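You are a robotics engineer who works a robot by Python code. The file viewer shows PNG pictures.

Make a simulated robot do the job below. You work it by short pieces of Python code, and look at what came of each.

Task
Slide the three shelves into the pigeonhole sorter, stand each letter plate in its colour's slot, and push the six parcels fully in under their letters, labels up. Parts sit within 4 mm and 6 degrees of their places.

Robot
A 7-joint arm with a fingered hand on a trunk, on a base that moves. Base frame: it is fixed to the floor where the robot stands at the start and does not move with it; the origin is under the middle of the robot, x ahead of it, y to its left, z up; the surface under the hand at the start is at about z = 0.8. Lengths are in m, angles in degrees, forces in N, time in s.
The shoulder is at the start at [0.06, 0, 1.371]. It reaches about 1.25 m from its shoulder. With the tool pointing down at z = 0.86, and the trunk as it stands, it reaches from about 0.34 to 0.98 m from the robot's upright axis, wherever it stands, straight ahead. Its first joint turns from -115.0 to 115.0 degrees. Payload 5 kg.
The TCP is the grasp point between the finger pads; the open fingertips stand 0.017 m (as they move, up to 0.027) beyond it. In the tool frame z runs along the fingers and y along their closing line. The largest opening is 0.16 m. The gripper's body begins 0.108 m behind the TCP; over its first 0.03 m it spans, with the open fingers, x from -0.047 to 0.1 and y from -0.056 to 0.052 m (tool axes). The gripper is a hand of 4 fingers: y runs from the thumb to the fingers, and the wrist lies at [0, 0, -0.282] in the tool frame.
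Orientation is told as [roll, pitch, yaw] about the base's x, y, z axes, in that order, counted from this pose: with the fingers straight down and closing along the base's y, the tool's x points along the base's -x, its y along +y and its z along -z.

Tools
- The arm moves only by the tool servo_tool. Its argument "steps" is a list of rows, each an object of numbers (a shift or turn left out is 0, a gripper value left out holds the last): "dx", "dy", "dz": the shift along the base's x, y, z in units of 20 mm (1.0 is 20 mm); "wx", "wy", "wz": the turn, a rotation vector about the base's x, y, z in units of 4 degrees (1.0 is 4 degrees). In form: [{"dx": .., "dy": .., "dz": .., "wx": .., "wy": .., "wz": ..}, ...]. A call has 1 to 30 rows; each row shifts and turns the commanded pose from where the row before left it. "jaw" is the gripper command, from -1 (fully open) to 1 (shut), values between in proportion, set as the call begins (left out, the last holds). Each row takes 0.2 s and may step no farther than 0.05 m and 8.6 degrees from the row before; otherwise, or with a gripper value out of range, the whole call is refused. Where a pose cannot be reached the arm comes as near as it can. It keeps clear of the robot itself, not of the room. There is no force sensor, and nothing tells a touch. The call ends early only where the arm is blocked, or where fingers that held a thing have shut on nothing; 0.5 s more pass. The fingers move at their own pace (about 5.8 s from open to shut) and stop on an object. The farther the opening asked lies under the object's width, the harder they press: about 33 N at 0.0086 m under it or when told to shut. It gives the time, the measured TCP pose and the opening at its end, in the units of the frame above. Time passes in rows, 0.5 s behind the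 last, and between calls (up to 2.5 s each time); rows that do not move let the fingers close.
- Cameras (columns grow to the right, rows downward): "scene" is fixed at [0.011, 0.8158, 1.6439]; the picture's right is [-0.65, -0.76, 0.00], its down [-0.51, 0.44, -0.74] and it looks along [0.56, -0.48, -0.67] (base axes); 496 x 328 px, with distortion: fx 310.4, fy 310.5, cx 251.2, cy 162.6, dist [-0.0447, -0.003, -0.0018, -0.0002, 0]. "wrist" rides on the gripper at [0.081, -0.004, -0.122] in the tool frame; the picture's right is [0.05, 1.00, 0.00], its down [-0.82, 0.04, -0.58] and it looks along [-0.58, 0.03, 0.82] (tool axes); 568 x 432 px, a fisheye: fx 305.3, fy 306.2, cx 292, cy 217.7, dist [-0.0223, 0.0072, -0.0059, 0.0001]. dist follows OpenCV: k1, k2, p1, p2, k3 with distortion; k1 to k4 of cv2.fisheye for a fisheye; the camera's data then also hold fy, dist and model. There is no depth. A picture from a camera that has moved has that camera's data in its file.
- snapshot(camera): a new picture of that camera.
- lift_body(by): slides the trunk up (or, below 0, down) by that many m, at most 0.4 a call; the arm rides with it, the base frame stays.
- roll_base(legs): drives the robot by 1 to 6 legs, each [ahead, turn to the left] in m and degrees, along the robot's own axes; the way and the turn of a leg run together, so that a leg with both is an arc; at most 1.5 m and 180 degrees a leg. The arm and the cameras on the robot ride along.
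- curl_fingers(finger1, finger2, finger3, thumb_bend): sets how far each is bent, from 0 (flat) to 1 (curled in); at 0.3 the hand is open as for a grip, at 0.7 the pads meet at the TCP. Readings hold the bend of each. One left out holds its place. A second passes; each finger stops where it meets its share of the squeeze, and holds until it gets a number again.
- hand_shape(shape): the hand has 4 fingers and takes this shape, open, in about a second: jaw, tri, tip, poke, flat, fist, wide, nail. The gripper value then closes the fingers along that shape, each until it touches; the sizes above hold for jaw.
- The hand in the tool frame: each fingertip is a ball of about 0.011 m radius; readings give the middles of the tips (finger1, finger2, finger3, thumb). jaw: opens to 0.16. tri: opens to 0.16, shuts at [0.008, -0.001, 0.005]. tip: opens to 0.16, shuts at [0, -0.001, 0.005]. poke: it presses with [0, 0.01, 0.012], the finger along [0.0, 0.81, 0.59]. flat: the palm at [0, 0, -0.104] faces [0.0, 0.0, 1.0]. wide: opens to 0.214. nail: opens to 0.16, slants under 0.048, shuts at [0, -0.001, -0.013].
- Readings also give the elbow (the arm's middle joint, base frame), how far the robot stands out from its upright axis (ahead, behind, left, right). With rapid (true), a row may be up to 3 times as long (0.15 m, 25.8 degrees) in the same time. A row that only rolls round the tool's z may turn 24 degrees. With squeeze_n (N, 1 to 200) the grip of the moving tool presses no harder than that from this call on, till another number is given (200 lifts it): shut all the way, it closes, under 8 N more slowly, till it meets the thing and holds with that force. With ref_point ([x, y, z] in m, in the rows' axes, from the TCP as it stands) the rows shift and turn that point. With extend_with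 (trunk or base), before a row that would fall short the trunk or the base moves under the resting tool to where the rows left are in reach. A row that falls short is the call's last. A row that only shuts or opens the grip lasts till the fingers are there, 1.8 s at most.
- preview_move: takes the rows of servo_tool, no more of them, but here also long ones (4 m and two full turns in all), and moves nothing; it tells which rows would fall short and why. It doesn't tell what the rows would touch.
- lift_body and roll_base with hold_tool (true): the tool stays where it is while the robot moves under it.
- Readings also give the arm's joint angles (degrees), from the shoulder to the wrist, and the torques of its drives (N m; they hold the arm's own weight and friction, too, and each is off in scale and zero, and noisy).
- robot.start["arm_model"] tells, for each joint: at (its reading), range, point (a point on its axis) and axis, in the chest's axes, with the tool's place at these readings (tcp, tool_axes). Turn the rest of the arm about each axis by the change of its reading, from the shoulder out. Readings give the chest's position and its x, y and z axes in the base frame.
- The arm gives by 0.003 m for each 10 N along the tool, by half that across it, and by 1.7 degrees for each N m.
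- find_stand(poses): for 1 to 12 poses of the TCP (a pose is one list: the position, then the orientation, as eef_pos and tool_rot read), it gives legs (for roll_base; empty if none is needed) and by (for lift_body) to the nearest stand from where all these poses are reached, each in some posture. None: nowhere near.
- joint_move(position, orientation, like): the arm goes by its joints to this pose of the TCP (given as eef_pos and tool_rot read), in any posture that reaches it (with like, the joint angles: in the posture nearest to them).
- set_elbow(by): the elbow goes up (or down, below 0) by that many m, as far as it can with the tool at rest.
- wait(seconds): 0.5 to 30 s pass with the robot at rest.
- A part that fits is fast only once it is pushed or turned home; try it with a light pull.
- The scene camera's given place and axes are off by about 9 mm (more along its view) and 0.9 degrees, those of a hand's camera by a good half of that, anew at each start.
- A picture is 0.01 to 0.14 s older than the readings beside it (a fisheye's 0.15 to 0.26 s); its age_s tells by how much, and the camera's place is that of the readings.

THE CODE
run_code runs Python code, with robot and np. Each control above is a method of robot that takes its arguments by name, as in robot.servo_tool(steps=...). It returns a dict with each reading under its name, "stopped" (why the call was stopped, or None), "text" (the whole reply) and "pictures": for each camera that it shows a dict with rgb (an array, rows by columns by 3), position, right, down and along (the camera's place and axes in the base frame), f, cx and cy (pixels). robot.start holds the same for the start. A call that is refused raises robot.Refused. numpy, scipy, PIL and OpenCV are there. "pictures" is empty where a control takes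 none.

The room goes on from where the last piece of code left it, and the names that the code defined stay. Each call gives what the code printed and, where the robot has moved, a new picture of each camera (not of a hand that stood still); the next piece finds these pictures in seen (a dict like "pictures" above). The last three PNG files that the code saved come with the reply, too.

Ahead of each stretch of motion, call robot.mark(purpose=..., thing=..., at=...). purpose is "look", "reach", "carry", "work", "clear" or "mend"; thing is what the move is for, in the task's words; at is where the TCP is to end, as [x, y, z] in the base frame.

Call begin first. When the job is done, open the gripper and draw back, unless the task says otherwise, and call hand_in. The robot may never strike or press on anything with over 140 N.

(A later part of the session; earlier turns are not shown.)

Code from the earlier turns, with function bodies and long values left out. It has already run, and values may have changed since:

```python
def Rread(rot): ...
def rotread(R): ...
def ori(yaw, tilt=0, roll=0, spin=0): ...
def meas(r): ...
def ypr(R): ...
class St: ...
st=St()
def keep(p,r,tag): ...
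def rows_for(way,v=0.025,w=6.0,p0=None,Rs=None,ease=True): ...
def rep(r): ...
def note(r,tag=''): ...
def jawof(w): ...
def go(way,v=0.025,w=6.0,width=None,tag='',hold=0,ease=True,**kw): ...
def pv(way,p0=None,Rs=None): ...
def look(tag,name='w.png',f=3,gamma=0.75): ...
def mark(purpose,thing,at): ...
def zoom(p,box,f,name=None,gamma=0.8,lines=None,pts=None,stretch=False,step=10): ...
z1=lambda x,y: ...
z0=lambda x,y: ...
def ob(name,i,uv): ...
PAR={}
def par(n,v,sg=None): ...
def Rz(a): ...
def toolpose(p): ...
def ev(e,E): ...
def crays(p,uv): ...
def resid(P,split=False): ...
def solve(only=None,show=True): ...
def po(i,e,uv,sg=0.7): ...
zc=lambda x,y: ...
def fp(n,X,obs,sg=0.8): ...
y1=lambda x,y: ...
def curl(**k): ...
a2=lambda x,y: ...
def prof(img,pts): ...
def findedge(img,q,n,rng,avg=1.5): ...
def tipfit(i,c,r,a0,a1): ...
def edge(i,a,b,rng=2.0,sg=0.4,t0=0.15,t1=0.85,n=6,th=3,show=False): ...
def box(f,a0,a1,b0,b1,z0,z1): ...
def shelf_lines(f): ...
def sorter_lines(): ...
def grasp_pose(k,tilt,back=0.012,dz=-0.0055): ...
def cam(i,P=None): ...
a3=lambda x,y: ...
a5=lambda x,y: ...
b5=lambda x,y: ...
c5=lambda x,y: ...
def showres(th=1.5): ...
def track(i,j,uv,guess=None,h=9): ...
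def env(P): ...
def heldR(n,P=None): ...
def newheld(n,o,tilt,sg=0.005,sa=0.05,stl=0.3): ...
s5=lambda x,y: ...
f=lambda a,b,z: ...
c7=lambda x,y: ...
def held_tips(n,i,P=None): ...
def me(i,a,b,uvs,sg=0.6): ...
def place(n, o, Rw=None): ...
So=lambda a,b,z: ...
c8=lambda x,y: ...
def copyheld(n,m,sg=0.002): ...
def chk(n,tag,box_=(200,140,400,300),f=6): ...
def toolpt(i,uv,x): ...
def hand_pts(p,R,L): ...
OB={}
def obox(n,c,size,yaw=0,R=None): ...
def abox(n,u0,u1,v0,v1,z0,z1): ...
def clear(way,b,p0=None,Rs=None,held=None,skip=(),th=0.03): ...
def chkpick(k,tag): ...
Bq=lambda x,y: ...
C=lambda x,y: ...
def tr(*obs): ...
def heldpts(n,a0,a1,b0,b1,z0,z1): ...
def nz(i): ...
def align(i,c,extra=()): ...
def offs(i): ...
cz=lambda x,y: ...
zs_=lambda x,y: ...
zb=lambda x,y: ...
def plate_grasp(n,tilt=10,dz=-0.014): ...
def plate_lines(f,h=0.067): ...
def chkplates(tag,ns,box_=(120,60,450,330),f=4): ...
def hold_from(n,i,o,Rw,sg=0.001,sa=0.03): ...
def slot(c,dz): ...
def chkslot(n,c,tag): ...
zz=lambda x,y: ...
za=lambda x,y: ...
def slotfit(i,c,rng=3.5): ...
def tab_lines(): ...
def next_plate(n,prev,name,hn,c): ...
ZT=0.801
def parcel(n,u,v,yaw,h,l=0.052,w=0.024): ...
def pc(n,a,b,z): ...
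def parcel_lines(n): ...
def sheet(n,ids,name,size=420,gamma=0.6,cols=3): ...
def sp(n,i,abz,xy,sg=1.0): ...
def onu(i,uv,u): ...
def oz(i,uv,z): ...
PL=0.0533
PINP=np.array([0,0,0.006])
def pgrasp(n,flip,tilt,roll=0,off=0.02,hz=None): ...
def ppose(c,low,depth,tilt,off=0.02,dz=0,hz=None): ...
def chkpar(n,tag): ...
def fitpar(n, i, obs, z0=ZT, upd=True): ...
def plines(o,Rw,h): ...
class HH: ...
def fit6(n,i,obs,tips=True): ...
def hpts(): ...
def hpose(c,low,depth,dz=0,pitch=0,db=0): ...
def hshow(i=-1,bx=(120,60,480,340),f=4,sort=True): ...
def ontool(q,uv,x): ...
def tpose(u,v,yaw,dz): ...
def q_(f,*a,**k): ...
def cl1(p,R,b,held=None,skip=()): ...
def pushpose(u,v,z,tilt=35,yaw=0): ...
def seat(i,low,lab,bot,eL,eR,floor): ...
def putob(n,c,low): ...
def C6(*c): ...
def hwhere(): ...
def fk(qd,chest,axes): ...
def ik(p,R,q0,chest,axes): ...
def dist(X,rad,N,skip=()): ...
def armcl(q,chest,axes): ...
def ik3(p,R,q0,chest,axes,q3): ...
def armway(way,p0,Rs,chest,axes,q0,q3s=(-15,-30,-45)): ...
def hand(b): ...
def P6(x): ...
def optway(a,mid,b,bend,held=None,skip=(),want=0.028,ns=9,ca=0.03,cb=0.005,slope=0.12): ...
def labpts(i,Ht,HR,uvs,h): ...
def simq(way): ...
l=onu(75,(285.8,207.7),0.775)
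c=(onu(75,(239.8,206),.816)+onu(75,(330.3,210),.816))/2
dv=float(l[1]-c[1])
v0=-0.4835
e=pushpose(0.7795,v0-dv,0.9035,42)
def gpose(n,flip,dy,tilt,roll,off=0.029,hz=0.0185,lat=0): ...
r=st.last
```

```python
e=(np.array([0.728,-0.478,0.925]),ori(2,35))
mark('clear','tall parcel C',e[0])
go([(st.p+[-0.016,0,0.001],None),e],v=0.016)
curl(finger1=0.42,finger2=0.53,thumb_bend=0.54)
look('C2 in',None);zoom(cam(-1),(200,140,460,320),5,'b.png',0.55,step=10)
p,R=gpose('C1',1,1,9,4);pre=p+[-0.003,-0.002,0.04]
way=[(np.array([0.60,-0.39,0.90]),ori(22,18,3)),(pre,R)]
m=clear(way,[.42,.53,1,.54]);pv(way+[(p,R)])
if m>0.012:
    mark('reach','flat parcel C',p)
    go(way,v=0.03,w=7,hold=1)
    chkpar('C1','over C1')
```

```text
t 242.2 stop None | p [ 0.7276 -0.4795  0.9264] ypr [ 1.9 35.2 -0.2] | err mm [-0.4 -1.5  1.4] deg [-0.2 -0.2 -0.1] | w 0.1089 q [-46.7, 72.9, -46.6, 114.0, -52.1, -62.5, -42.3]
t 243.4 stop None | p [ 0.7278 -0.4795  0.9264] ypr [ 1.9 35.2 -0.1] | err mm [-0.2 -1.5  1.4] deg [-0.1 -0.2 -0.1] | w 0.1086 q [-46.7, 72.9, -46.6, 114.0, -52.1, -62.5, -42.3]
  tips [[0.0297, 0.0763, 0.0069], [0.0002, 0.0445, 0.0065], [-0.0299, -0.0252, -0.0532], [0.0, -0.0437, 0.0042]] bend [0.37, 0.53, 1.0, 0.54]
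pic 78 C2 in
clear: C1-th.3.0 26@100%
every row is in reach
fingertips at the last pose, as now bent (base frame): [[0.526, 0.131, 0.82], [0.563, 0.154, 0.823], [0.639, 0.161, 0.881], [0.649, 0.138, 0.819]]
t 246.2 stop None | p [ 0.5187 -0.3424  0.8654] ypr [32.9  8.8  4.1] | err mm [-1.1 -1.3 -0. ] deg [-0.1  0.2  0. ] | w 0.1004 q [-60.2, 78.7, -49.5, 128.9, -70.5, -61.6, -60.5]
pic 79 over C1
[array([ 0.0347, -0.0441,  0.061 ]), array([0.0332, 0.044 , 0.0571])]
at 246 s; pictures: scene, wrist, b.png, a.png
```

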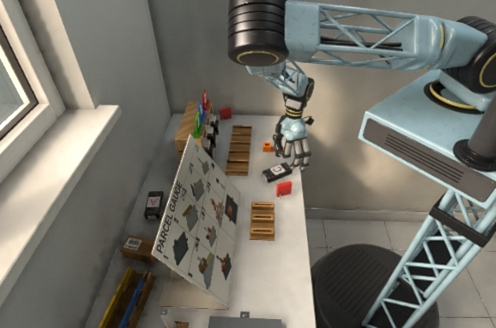

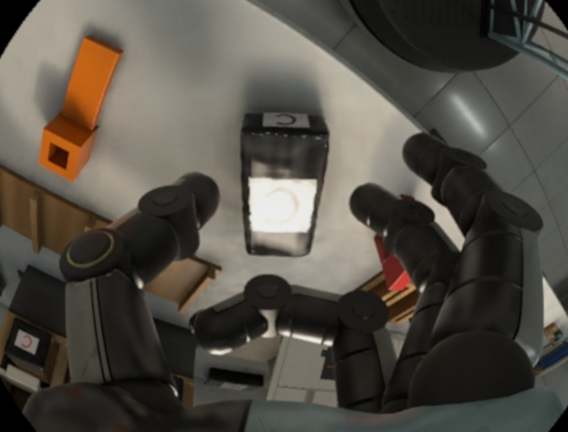

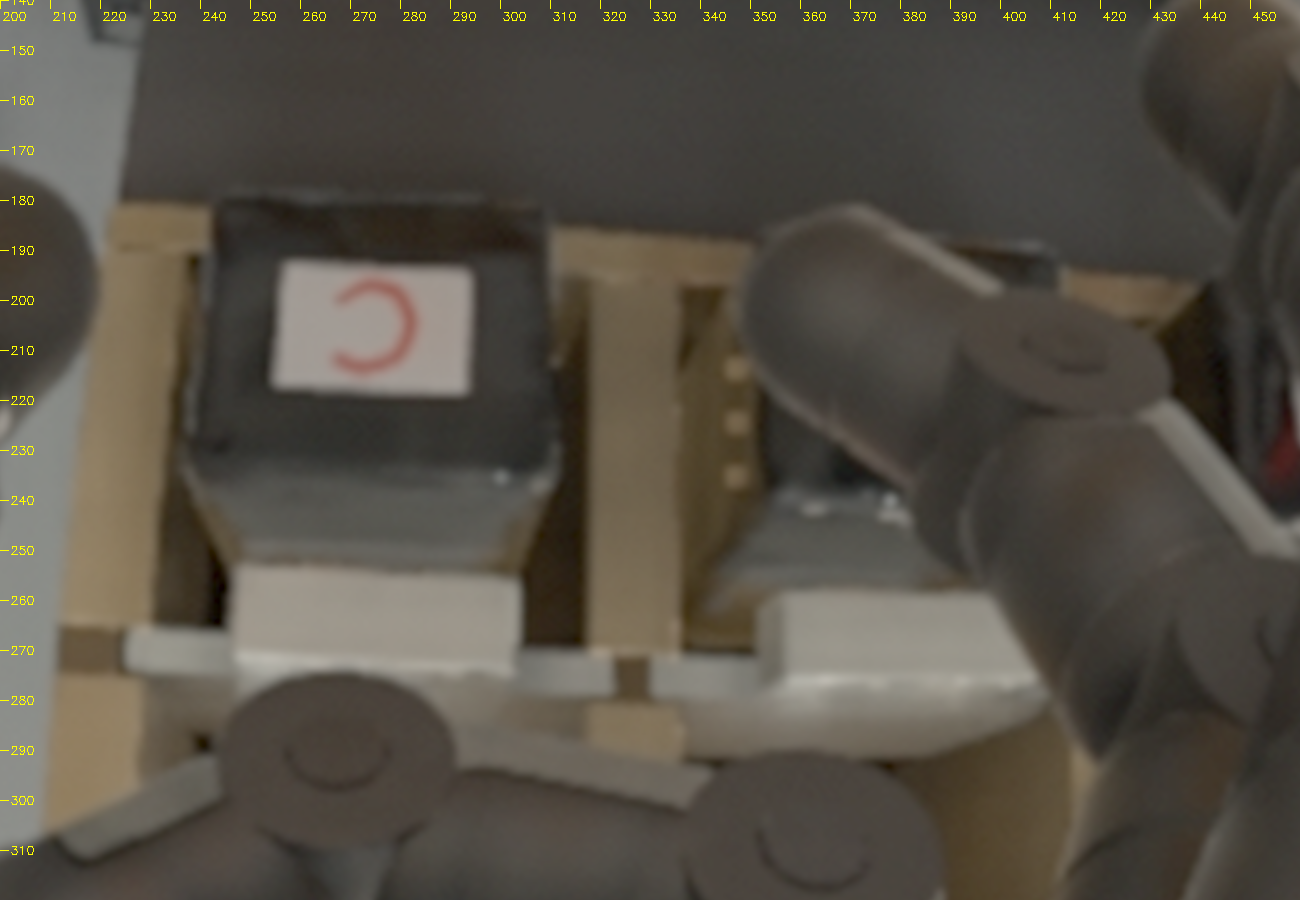

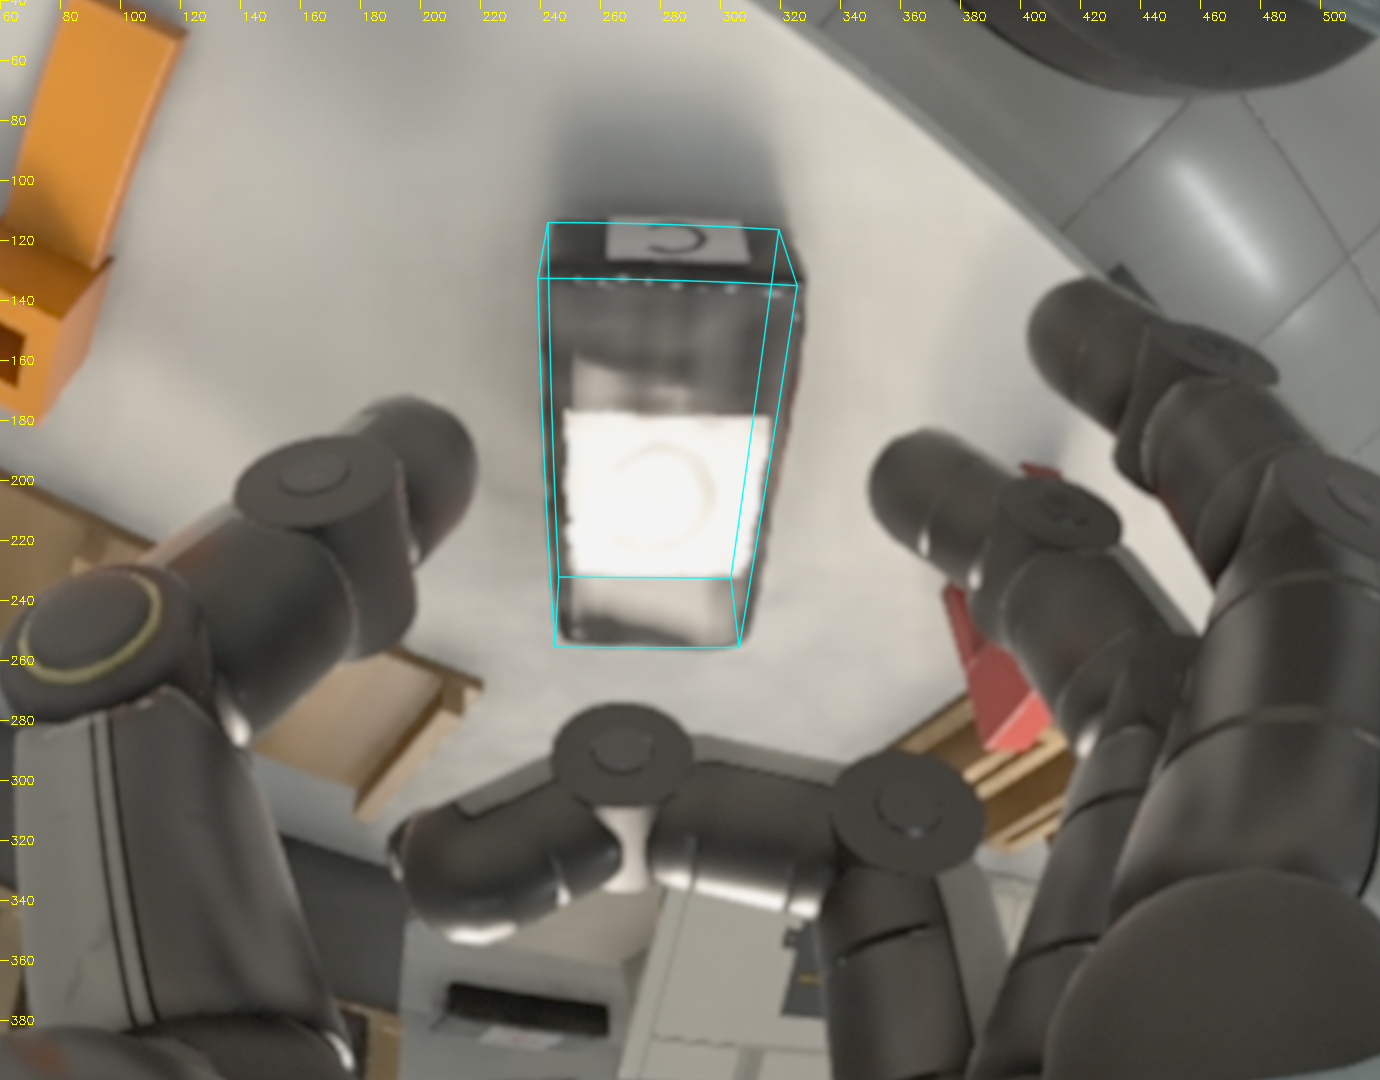

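```python
seat(78,True,(274.7,205.5),(276,179.5),(236,204),(318,208),(277,193.2))
fitpar('C1',79,C6((243.5,112.5),(322.5,115),(240.5,130.5),(329,133.5),(245,256),(310,256)))
p,R=gpose('C1',1,1,9,4,off=0.026,hz=0.0185)
go([(p+[0.0005,0.001,0],R)],v=0.011,w=3)
curl(finger2=0.72,thumb_bend=0.59)
r=robot.wait(seconds=0.5);note(r,'wait');print(r['fingertips'],r['bend'])
chkpar('C1','gripped C1');zoom(cam(-1),(120,60,480,340),4,'b.png',0.6,step=20)
```

```text
floor z 0.8810 (model 0.8805) rear u 0.7917  lateral -2.0 mm label z 0.0203 cell w 0.0656 v -0.4813
C1 [ 0.5462 -0.3224] yaw 32.0 dz 0.0012 res 1.5
t 247.6 stop None | p [ 0.5237 -0.3369  0.8246] ypr [32.9  8.8  4.1] | err mm [-0.4 -0.9 -0.8] deg [-0.1  0.2 -0.1] | w 0.1004 q [-59.9, 82.3, -46.4, 125.9, -66.9, -60.6, -60.5]
t 248.9 stop None | p [ 0.5255 -0.3382  0.827 ] ypr [33.   8.9  4.1] | err mm [ 1.4 -2.1  1.6] deg [ 0.1  0.1 -0.1] | w 0.0899 q [-59.8, 82.2, -46.6, 126.0, -67.1, -60.7, -60.5]
  tips [[0.0303, 0.0663, 0.0068], [-0.0001, 0.0386, 0.0098], [-0.0299, -0.0252, -0.0532], [-0.0002, -0.0333, 0.0037]] bend [0.42, 0.55, 1.0, 0.6]
t 249.4 stop None | p [ 0.5255 -0.3382  0.827 ] ypr [32.9  8.9  4.1] | err mm [ 1.4 -2.1  1.6] deg [ 0.1  0.1 -0.2] | w 0.0892 q [-59.8, 82.1, -46.6, 125.9, -67.1, -60.7, -60.4]
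[[0.0303, 0.0663, 0.0068], [0.0, 0.0396, 0.0099], [-0.0299, -0.0252, -0.0532], [-0.0002, -0.0333, 0.0037]] [0.42, 0.55, 1.0, 0.6]
pic 80 gripped C1
[array([ 0.0246, -0.0387,  0.0195]), array([0.0243, 0.0345, 0.0204])]
at 249 s; pictures: scene, wrist, a.png, b.png
```

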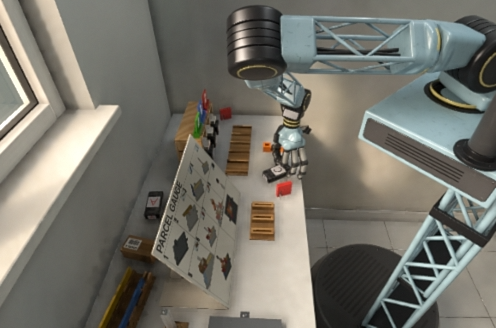

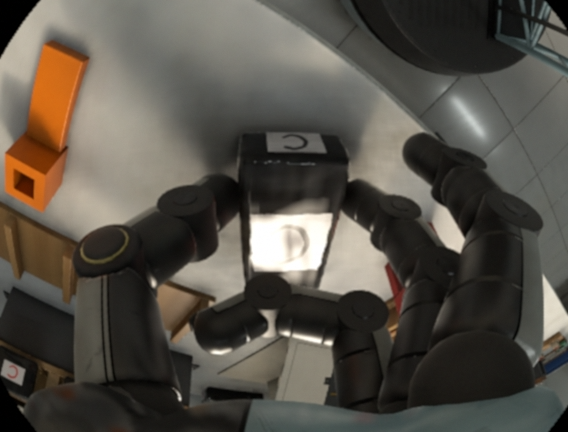

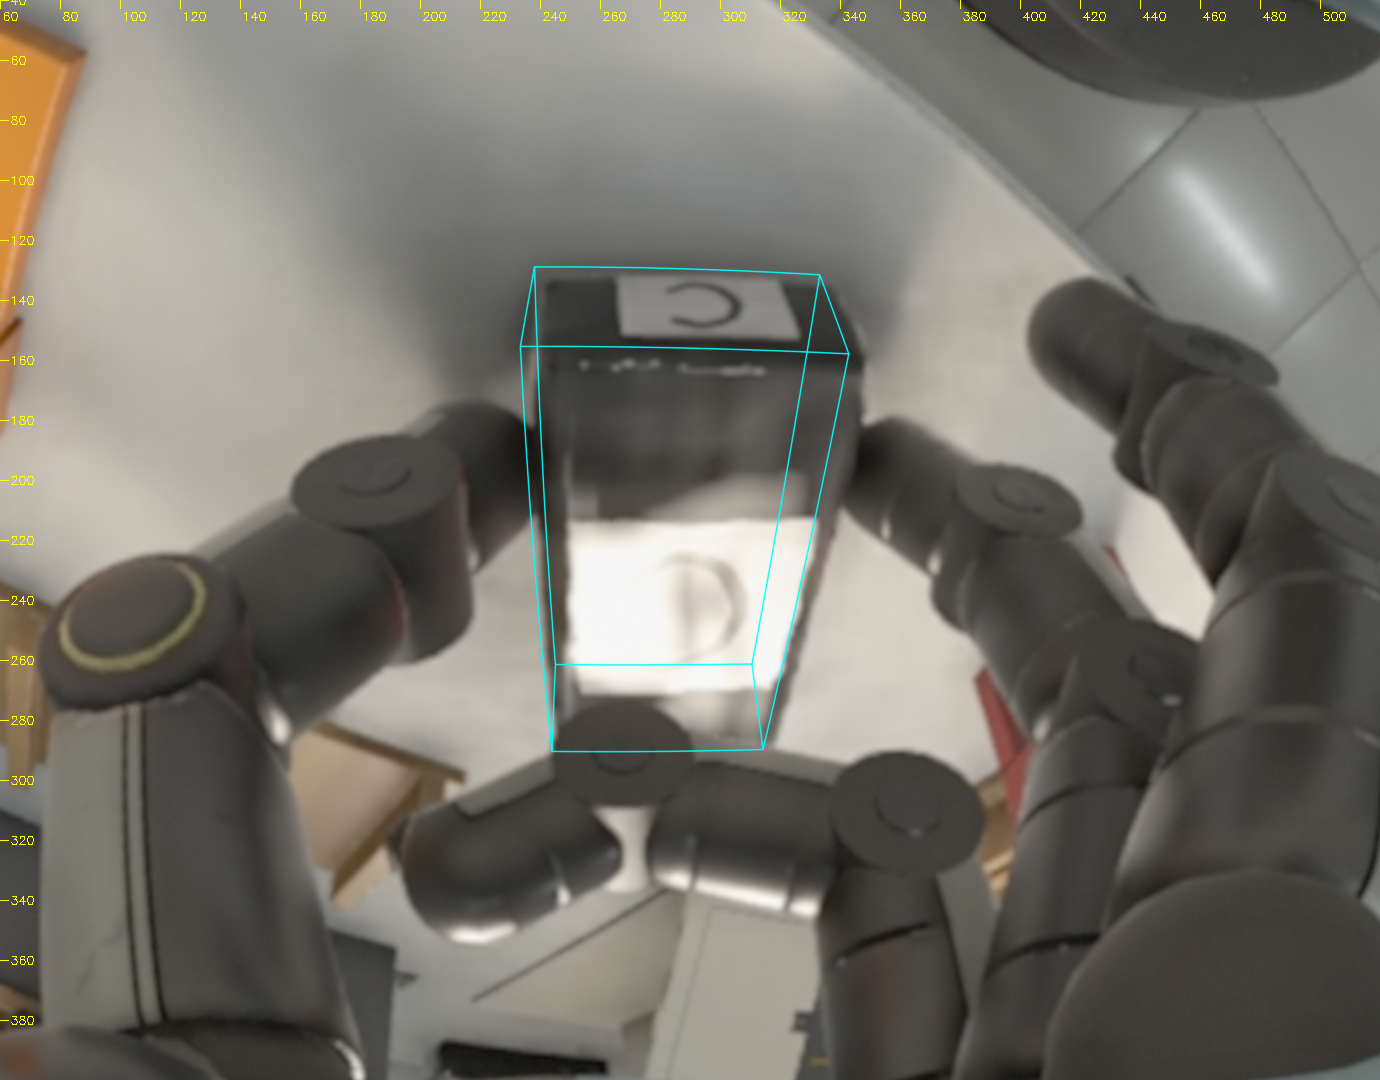

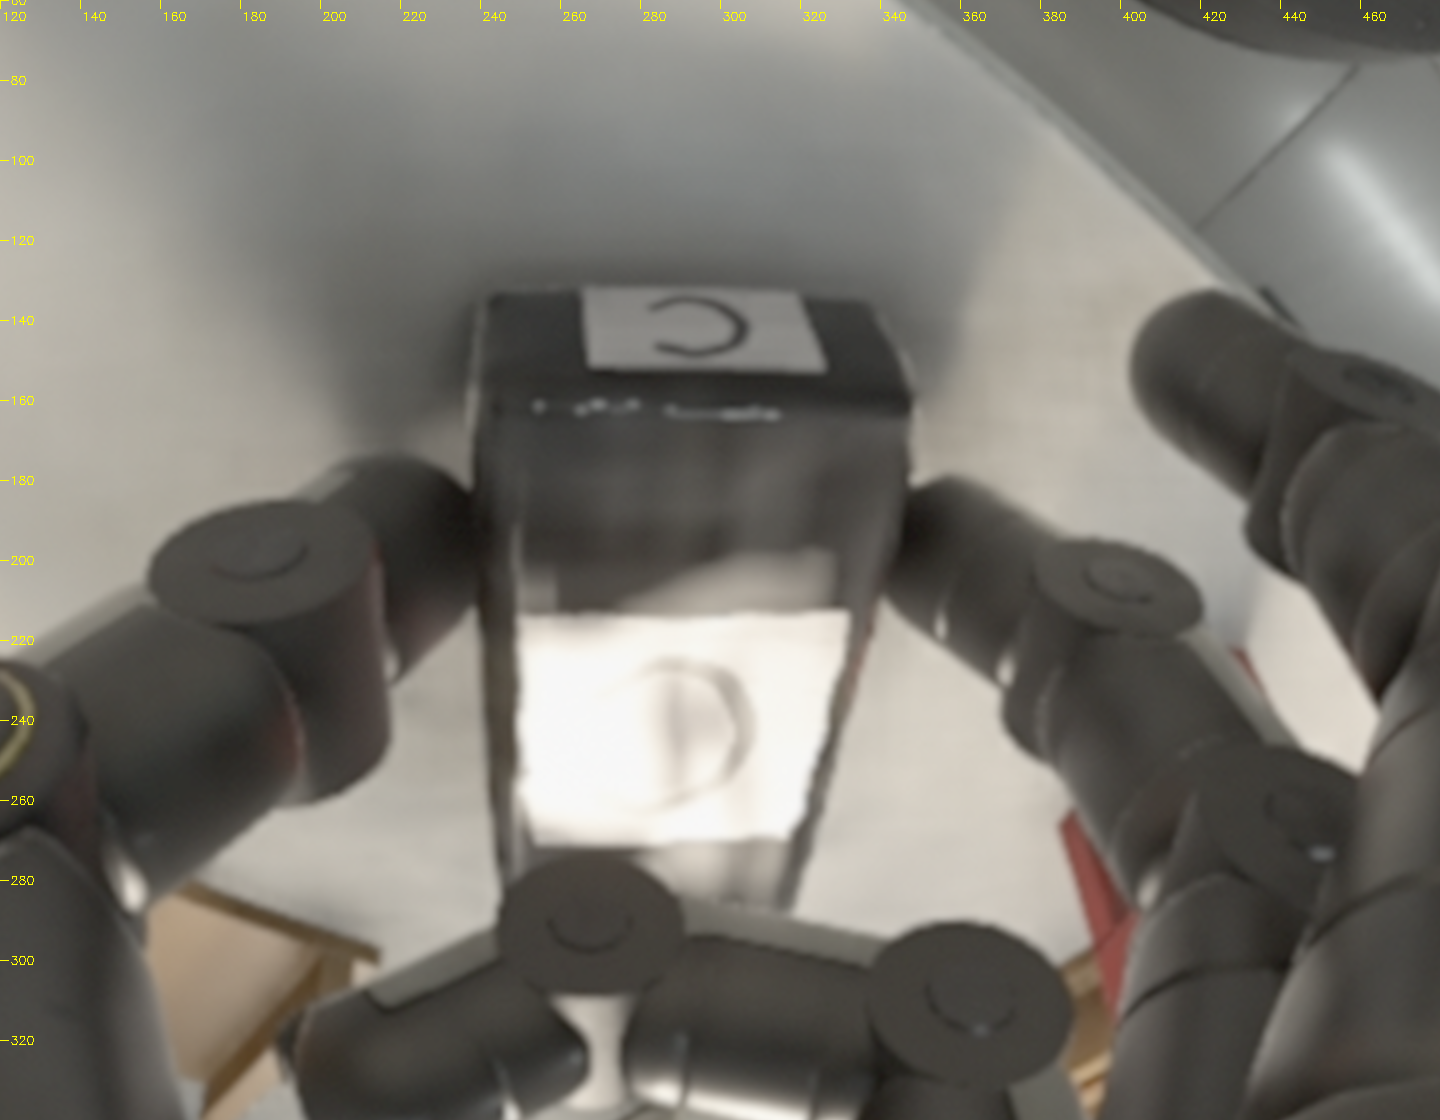

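```python
def toppts(n,i,uvs,dz=0.001):
    q=cam(i);yaw0=np.radians(ypr(q['tR'])[0]);y=PAR[n+'_y'];y+=np.pi*np.round((yaw0-y)/np.pi);out=[]
    for uv in uvs:
        x=Rz(y).T@(oz(i,uv,ZT+dz+PAR[n+'_h'])-[PAR[n+'_u'],PAR[n+'_v'],0]);out.append((x[0]/PL,x[1]/0.0242,1))
    print(np.round(out,2).tolist());return out
TP=toppts('C1',79,[(248,177),(316.5,178.5),(251,232),(309.5,232)])
fit6('C1',80,C6((241,132.5),(338,135),(238,158),(349,160))+list(zip(TP,[(249,214),(332.5,212.5),(253.5,271.5),(319,269.5)])))
OB.pop('C1',None)
mark('carry','flat parcel C',hpose(-1,False,0.047,0.002)[0])
r=go([(st.p+[0.006,-0.003,0.035],None)],v=0.012,hold=1);print(r['fingertips'],r['bend'])
look('lifted C1',None);hshow(sort=False)
```

```text
[[-0.41, -0.85, 1.0], [-0.4, 0.87, 1.0], [0.49, -0.82, 1.0], [0.49, 0.91, 1.0]]
C1 o [ 0.5464 -0.3199  0.8029] yaw,pitch(down+),roll [32.  -0.6 -1.3] res 1.5 tips [array([-0.026 ,  0.0362,  0.0187]), array([-0.0255, -0.037 ,  0.0179])]
t 250.8 stop None | p [ 0.5313 -0.341   0.8622] ypr [32.9  8.7  4.1] | err mm [ 1.2 -1.9  1.8] deg [-0.1  0.3 -0.1] | w 0.0885 q [-60.7, 79.0, -49.2, 127.4, -70.8, -61.0, -58.7]
[[0.0303, 0.0663, 0.0068], [-0.0001, 0.0398, 0.0102], [-0.0299, -0.0252, -0.0532], [0.0002, -0.0314, 0.004]] [0.42, 0.55, 1.0, 0.6]
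pic 81 lifted C1
at 251 s; pictures: scene, wrist, a.png, b.png
```

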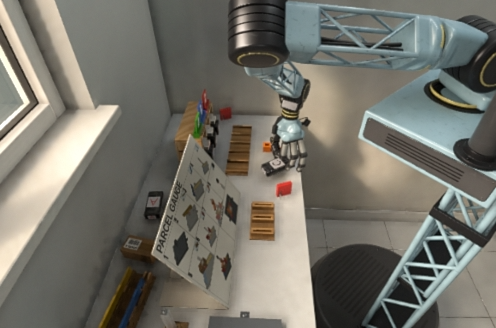

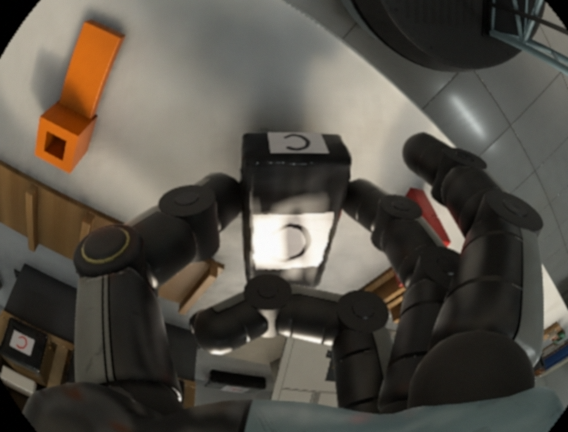

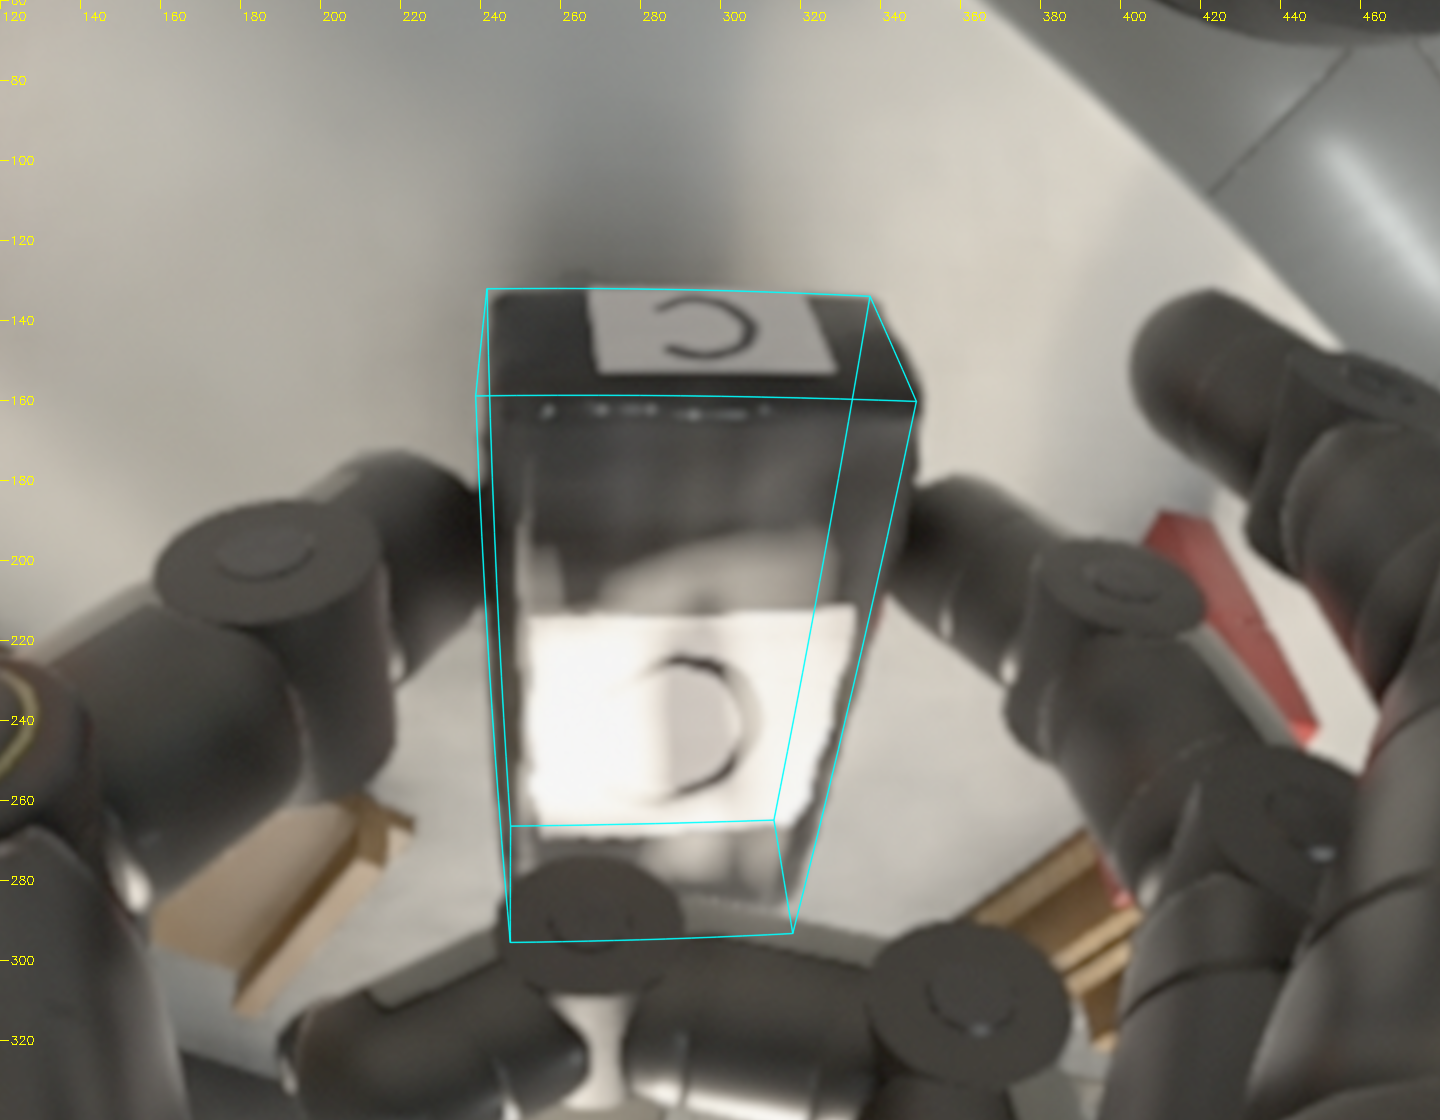

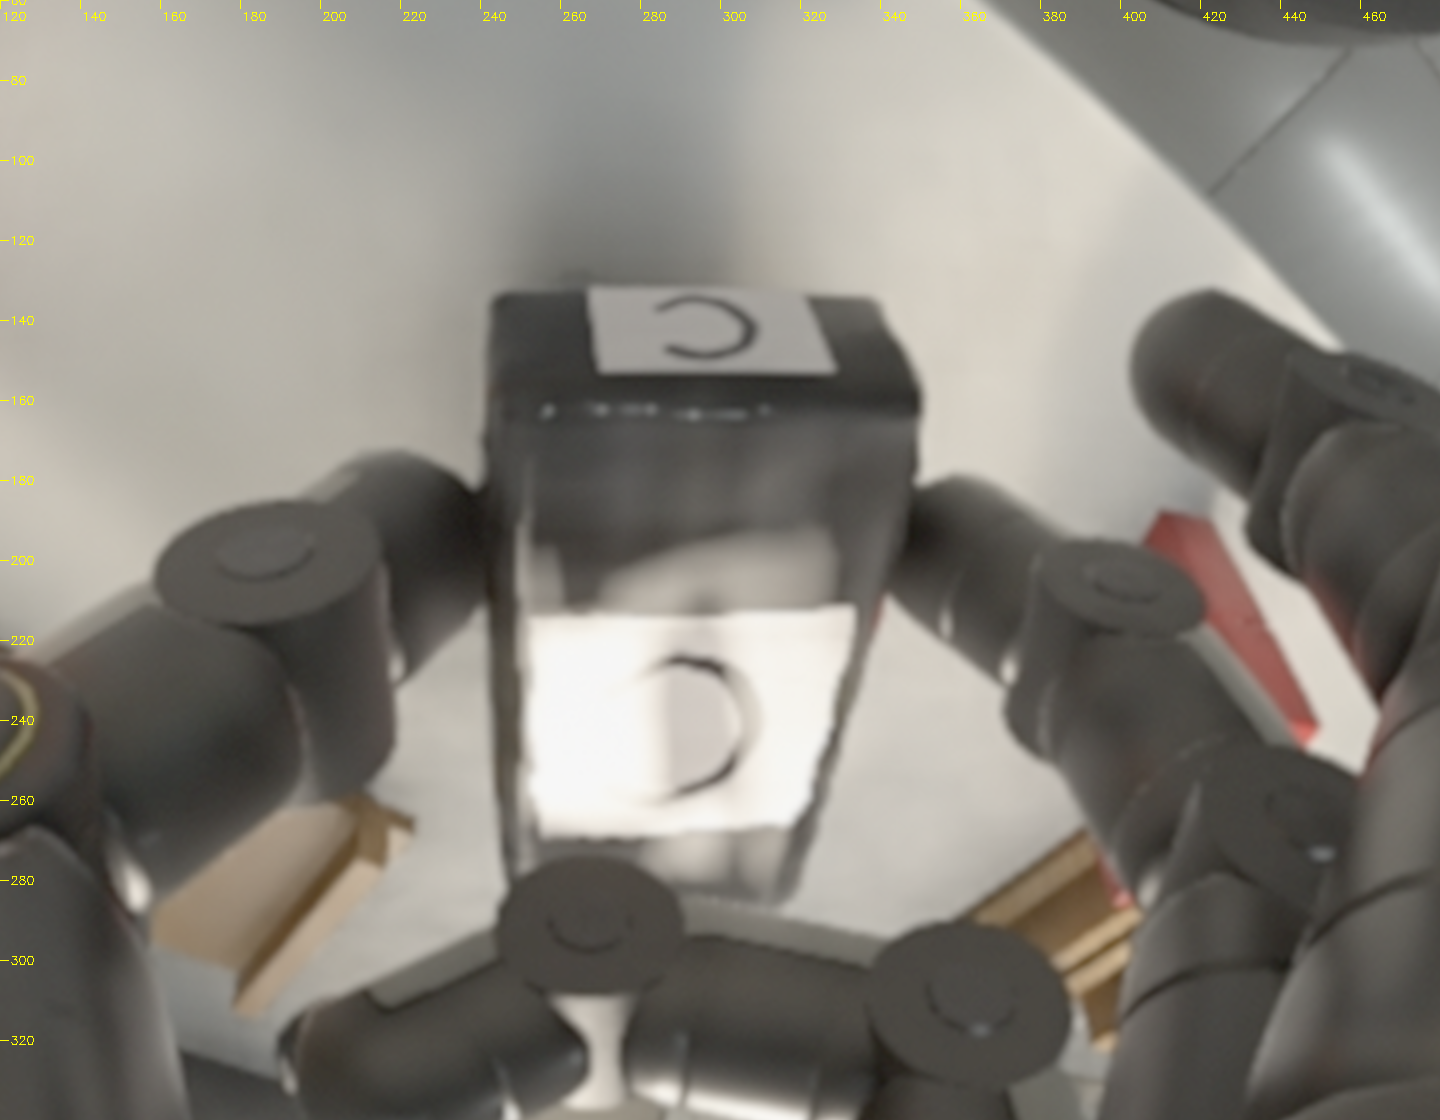

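```python
fit6('C1',81,C6((242.5,132.5),(339.5,134.5),(241,158.5),(351.5,160.5))+list(zip(TP,[(251.5,214),(334,211),(255,269.5),(319.5,266.3)]))+[((1,1,1),(317.5,288))])
a=hpose(-1,False,-0.022,0.0075,db=0.0005)
way=[(np.array([0.59,-0.40,0.94]),ori(18,10,5)),(a[0]+[-0.04,0.012,0.002],ori(4,11,5.5)),a]
print(a[0],ypr(a[1]))
if clear(way,[.42,.55,1,.6],held=hpts())>0.007:
    r=go(way,v=0.03,w=8,hold=1);print(r['fingertips'],r['bend'],r['joint torques'])
    look('C1 at cell',None);hshow(bx=(120,120,480,400));hwhere()
```

```text
C1 o [ 0.552  -0.3234  0.8359] yaw,pitch(down+),roll [31.5  1.4 -3. ] res 1.6 tips [array([-0.0264,  0.0353,  0.0203]), array([-0.0258, -0.0361,  0.0177])]
[ 0.7134 -0.4861  0.9816] [ 1.5814 10.1758  6.9985]
clear: tab3-held 9@100%, shelves-held 22@100%, top-held 23@100%, div1-held 24@100%, div0-held 24@100%
t 253.4 stop None | p [ 0.7132 -0.4885  0.9818] ypr [ 1.7 10.3  6.9] | err mm [-0.2 -2.3  0.2] deg [-0.1 -0.1  0.2] | w 0.0884 q [-51.0, 72.0, -58.6, 102.5, -92.0, -64.0, -5.6]
[[0.0303, 0.0663, 0.0068], [-0.0001, 0.0398, 0.0102], [-0.0299, -0.0252, -0.0532], [0.0002, -0.0314, 0.004]] [0.42, 0.55, 1.0, 0.6] [1.45, -50.87, -14.99, -3.93, 0.24, -0.54, 0.37]
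pic 82 C1 at cell
parcel [ 0.7405 -0.4819  0.9572] [ 0.2125 -0.1026 -0.1436] tips [array([ 0.7139, -0.4467,  0.9774]), array([ 0.7148, -0.5181,  0.9749])]
at 253 s; pictures: scene, wrist, a.png, b.png
```

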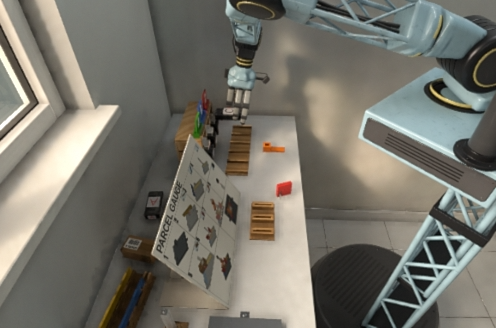

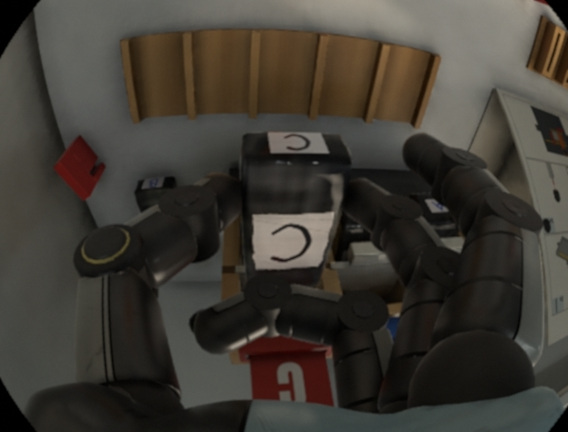

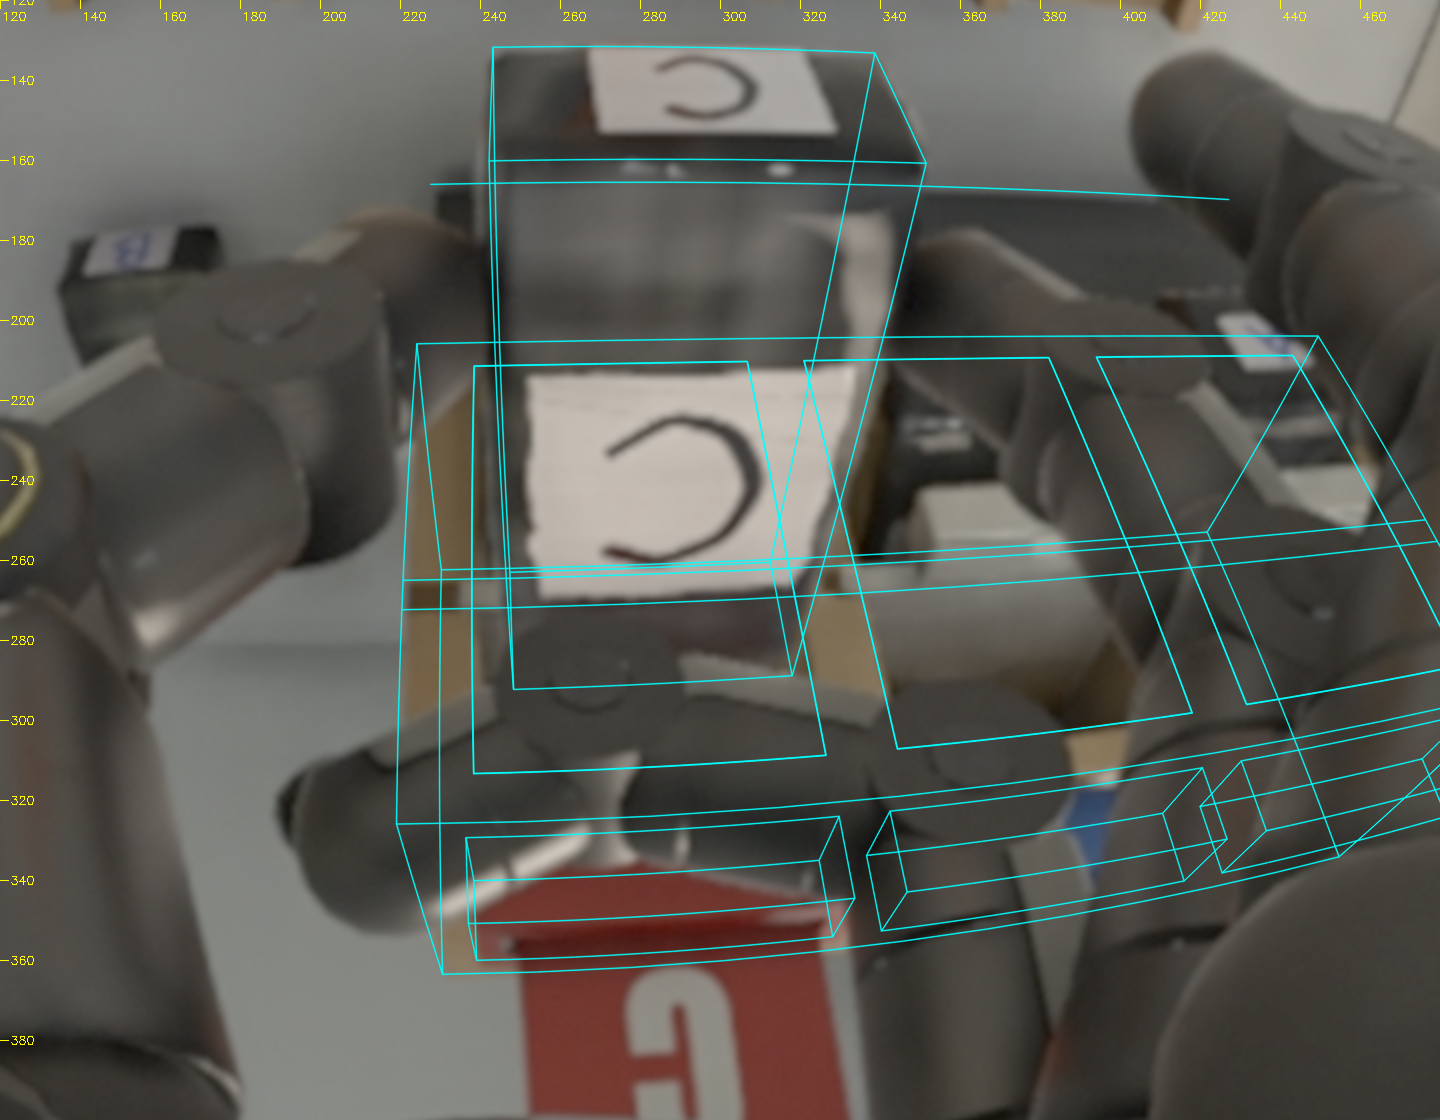

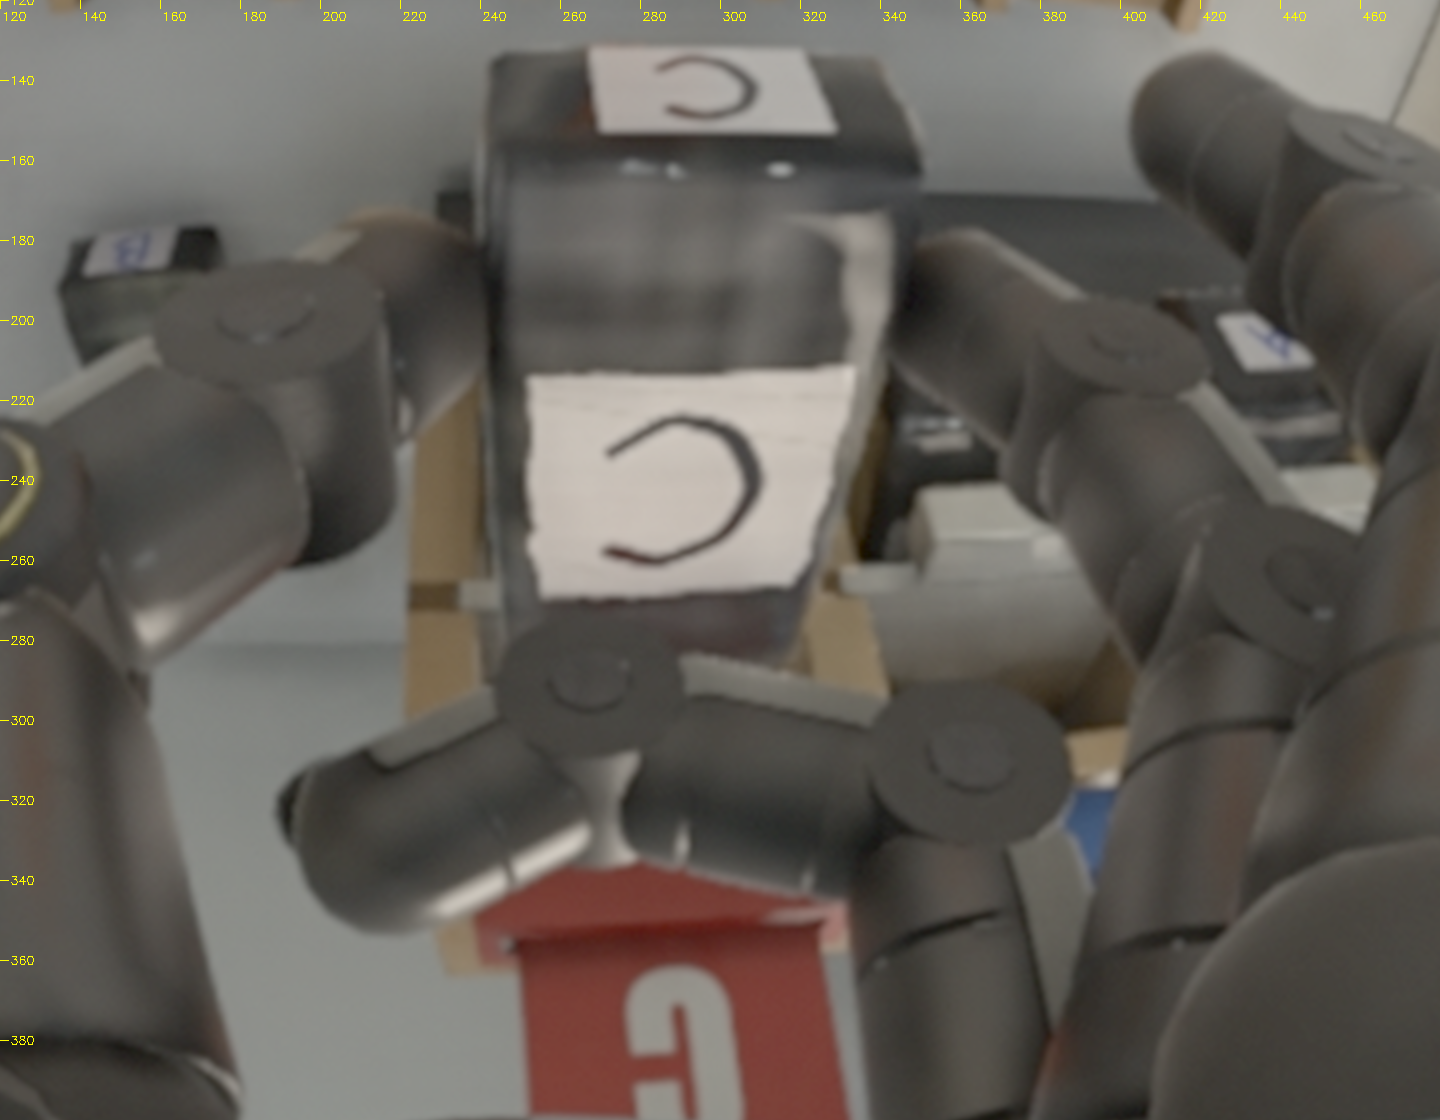

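```python
db=0.002
b0=hpose(-1,False,-0.008,0.0065,db=db);b1=hpose(-1,False,0.042,0.004,db=db);b2=hpose(-1,False,0.045,0.0005,db=db)
m=clear([b0,b1,b2],[.42,.55,1,.6],th=0.015)
if m>0.002:
    r=go([b0,b1],v=0.012);print(r['fingertips'],r['bend'],r['joint torques'])
    r=go([b2],v=0.003,hold=1,squeeze_n=9);print(r['fingertips'],r['bend'],r['joint torques'])
    look('C1 part in',None);hshow(bx=(120,100,480,380));hwhere()
```

```text
clear: slots-f3.2.0 7@100%, top-f3.2.0 10@100%, qC-f3.2.0 15@100%
t 255.3 stop None | p [ 0.7786 -0.4841  0.9769] ypr [ 1.7 10.4  6.8] | err mm [ 1.2  0.6 -1.2] deg [-0.2 -0.2  0.1] | w 0.0884 q [-51.3, 74.4, -58.5, 93.9, -93.4, -64.5, 2.8]
[[0.0303, 0.0663, 0.0068], [-0.0001, 0.0398, 0.0102], [-0.0299, -0.0252, -0.0532], [0.0002, -0.0314, 0.004]] [0.42, 0.55, 1.0, 0.6] [0.1, -54.01, -16.85, -4.35, 0.33, -0.52, 0.27]
t 256.6 stop None | p [ 0.7814 -0.4848  0.9756] ypr [ 1.8 10.5  6.8] | err mm [ 1.  -0.2  1. ] deg [-0.2 -0.3  0.1] | w 0.0954 q [-51.2, 74.6, -58.4, 93.4, -93.3, -64.3, 3.1]
[[0.0303, 0.0663, 0.0068], [0.0, 0.0326, 0.0086], [-0.0299, -0.0252, -0.0532], [-0.0005, -0.0385, 0.0042]] [0.42, 0.58, 1.0, 0.57] [0.07, -53.87, -15.74, -4.22, 0.27, -0.58, 0.19]
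pic 83 C1 part in
parcel [ 0.8084 -0.4793  0.9506] [ 0.2209 -0.2799 -0.2582] tips [array([ 0.7816, -0.4513,  0.9713]), array([ 0.7835, -0.5224,  0.9674])]
at 257 s; pictures: scene, wrist, a.png, b.png
```

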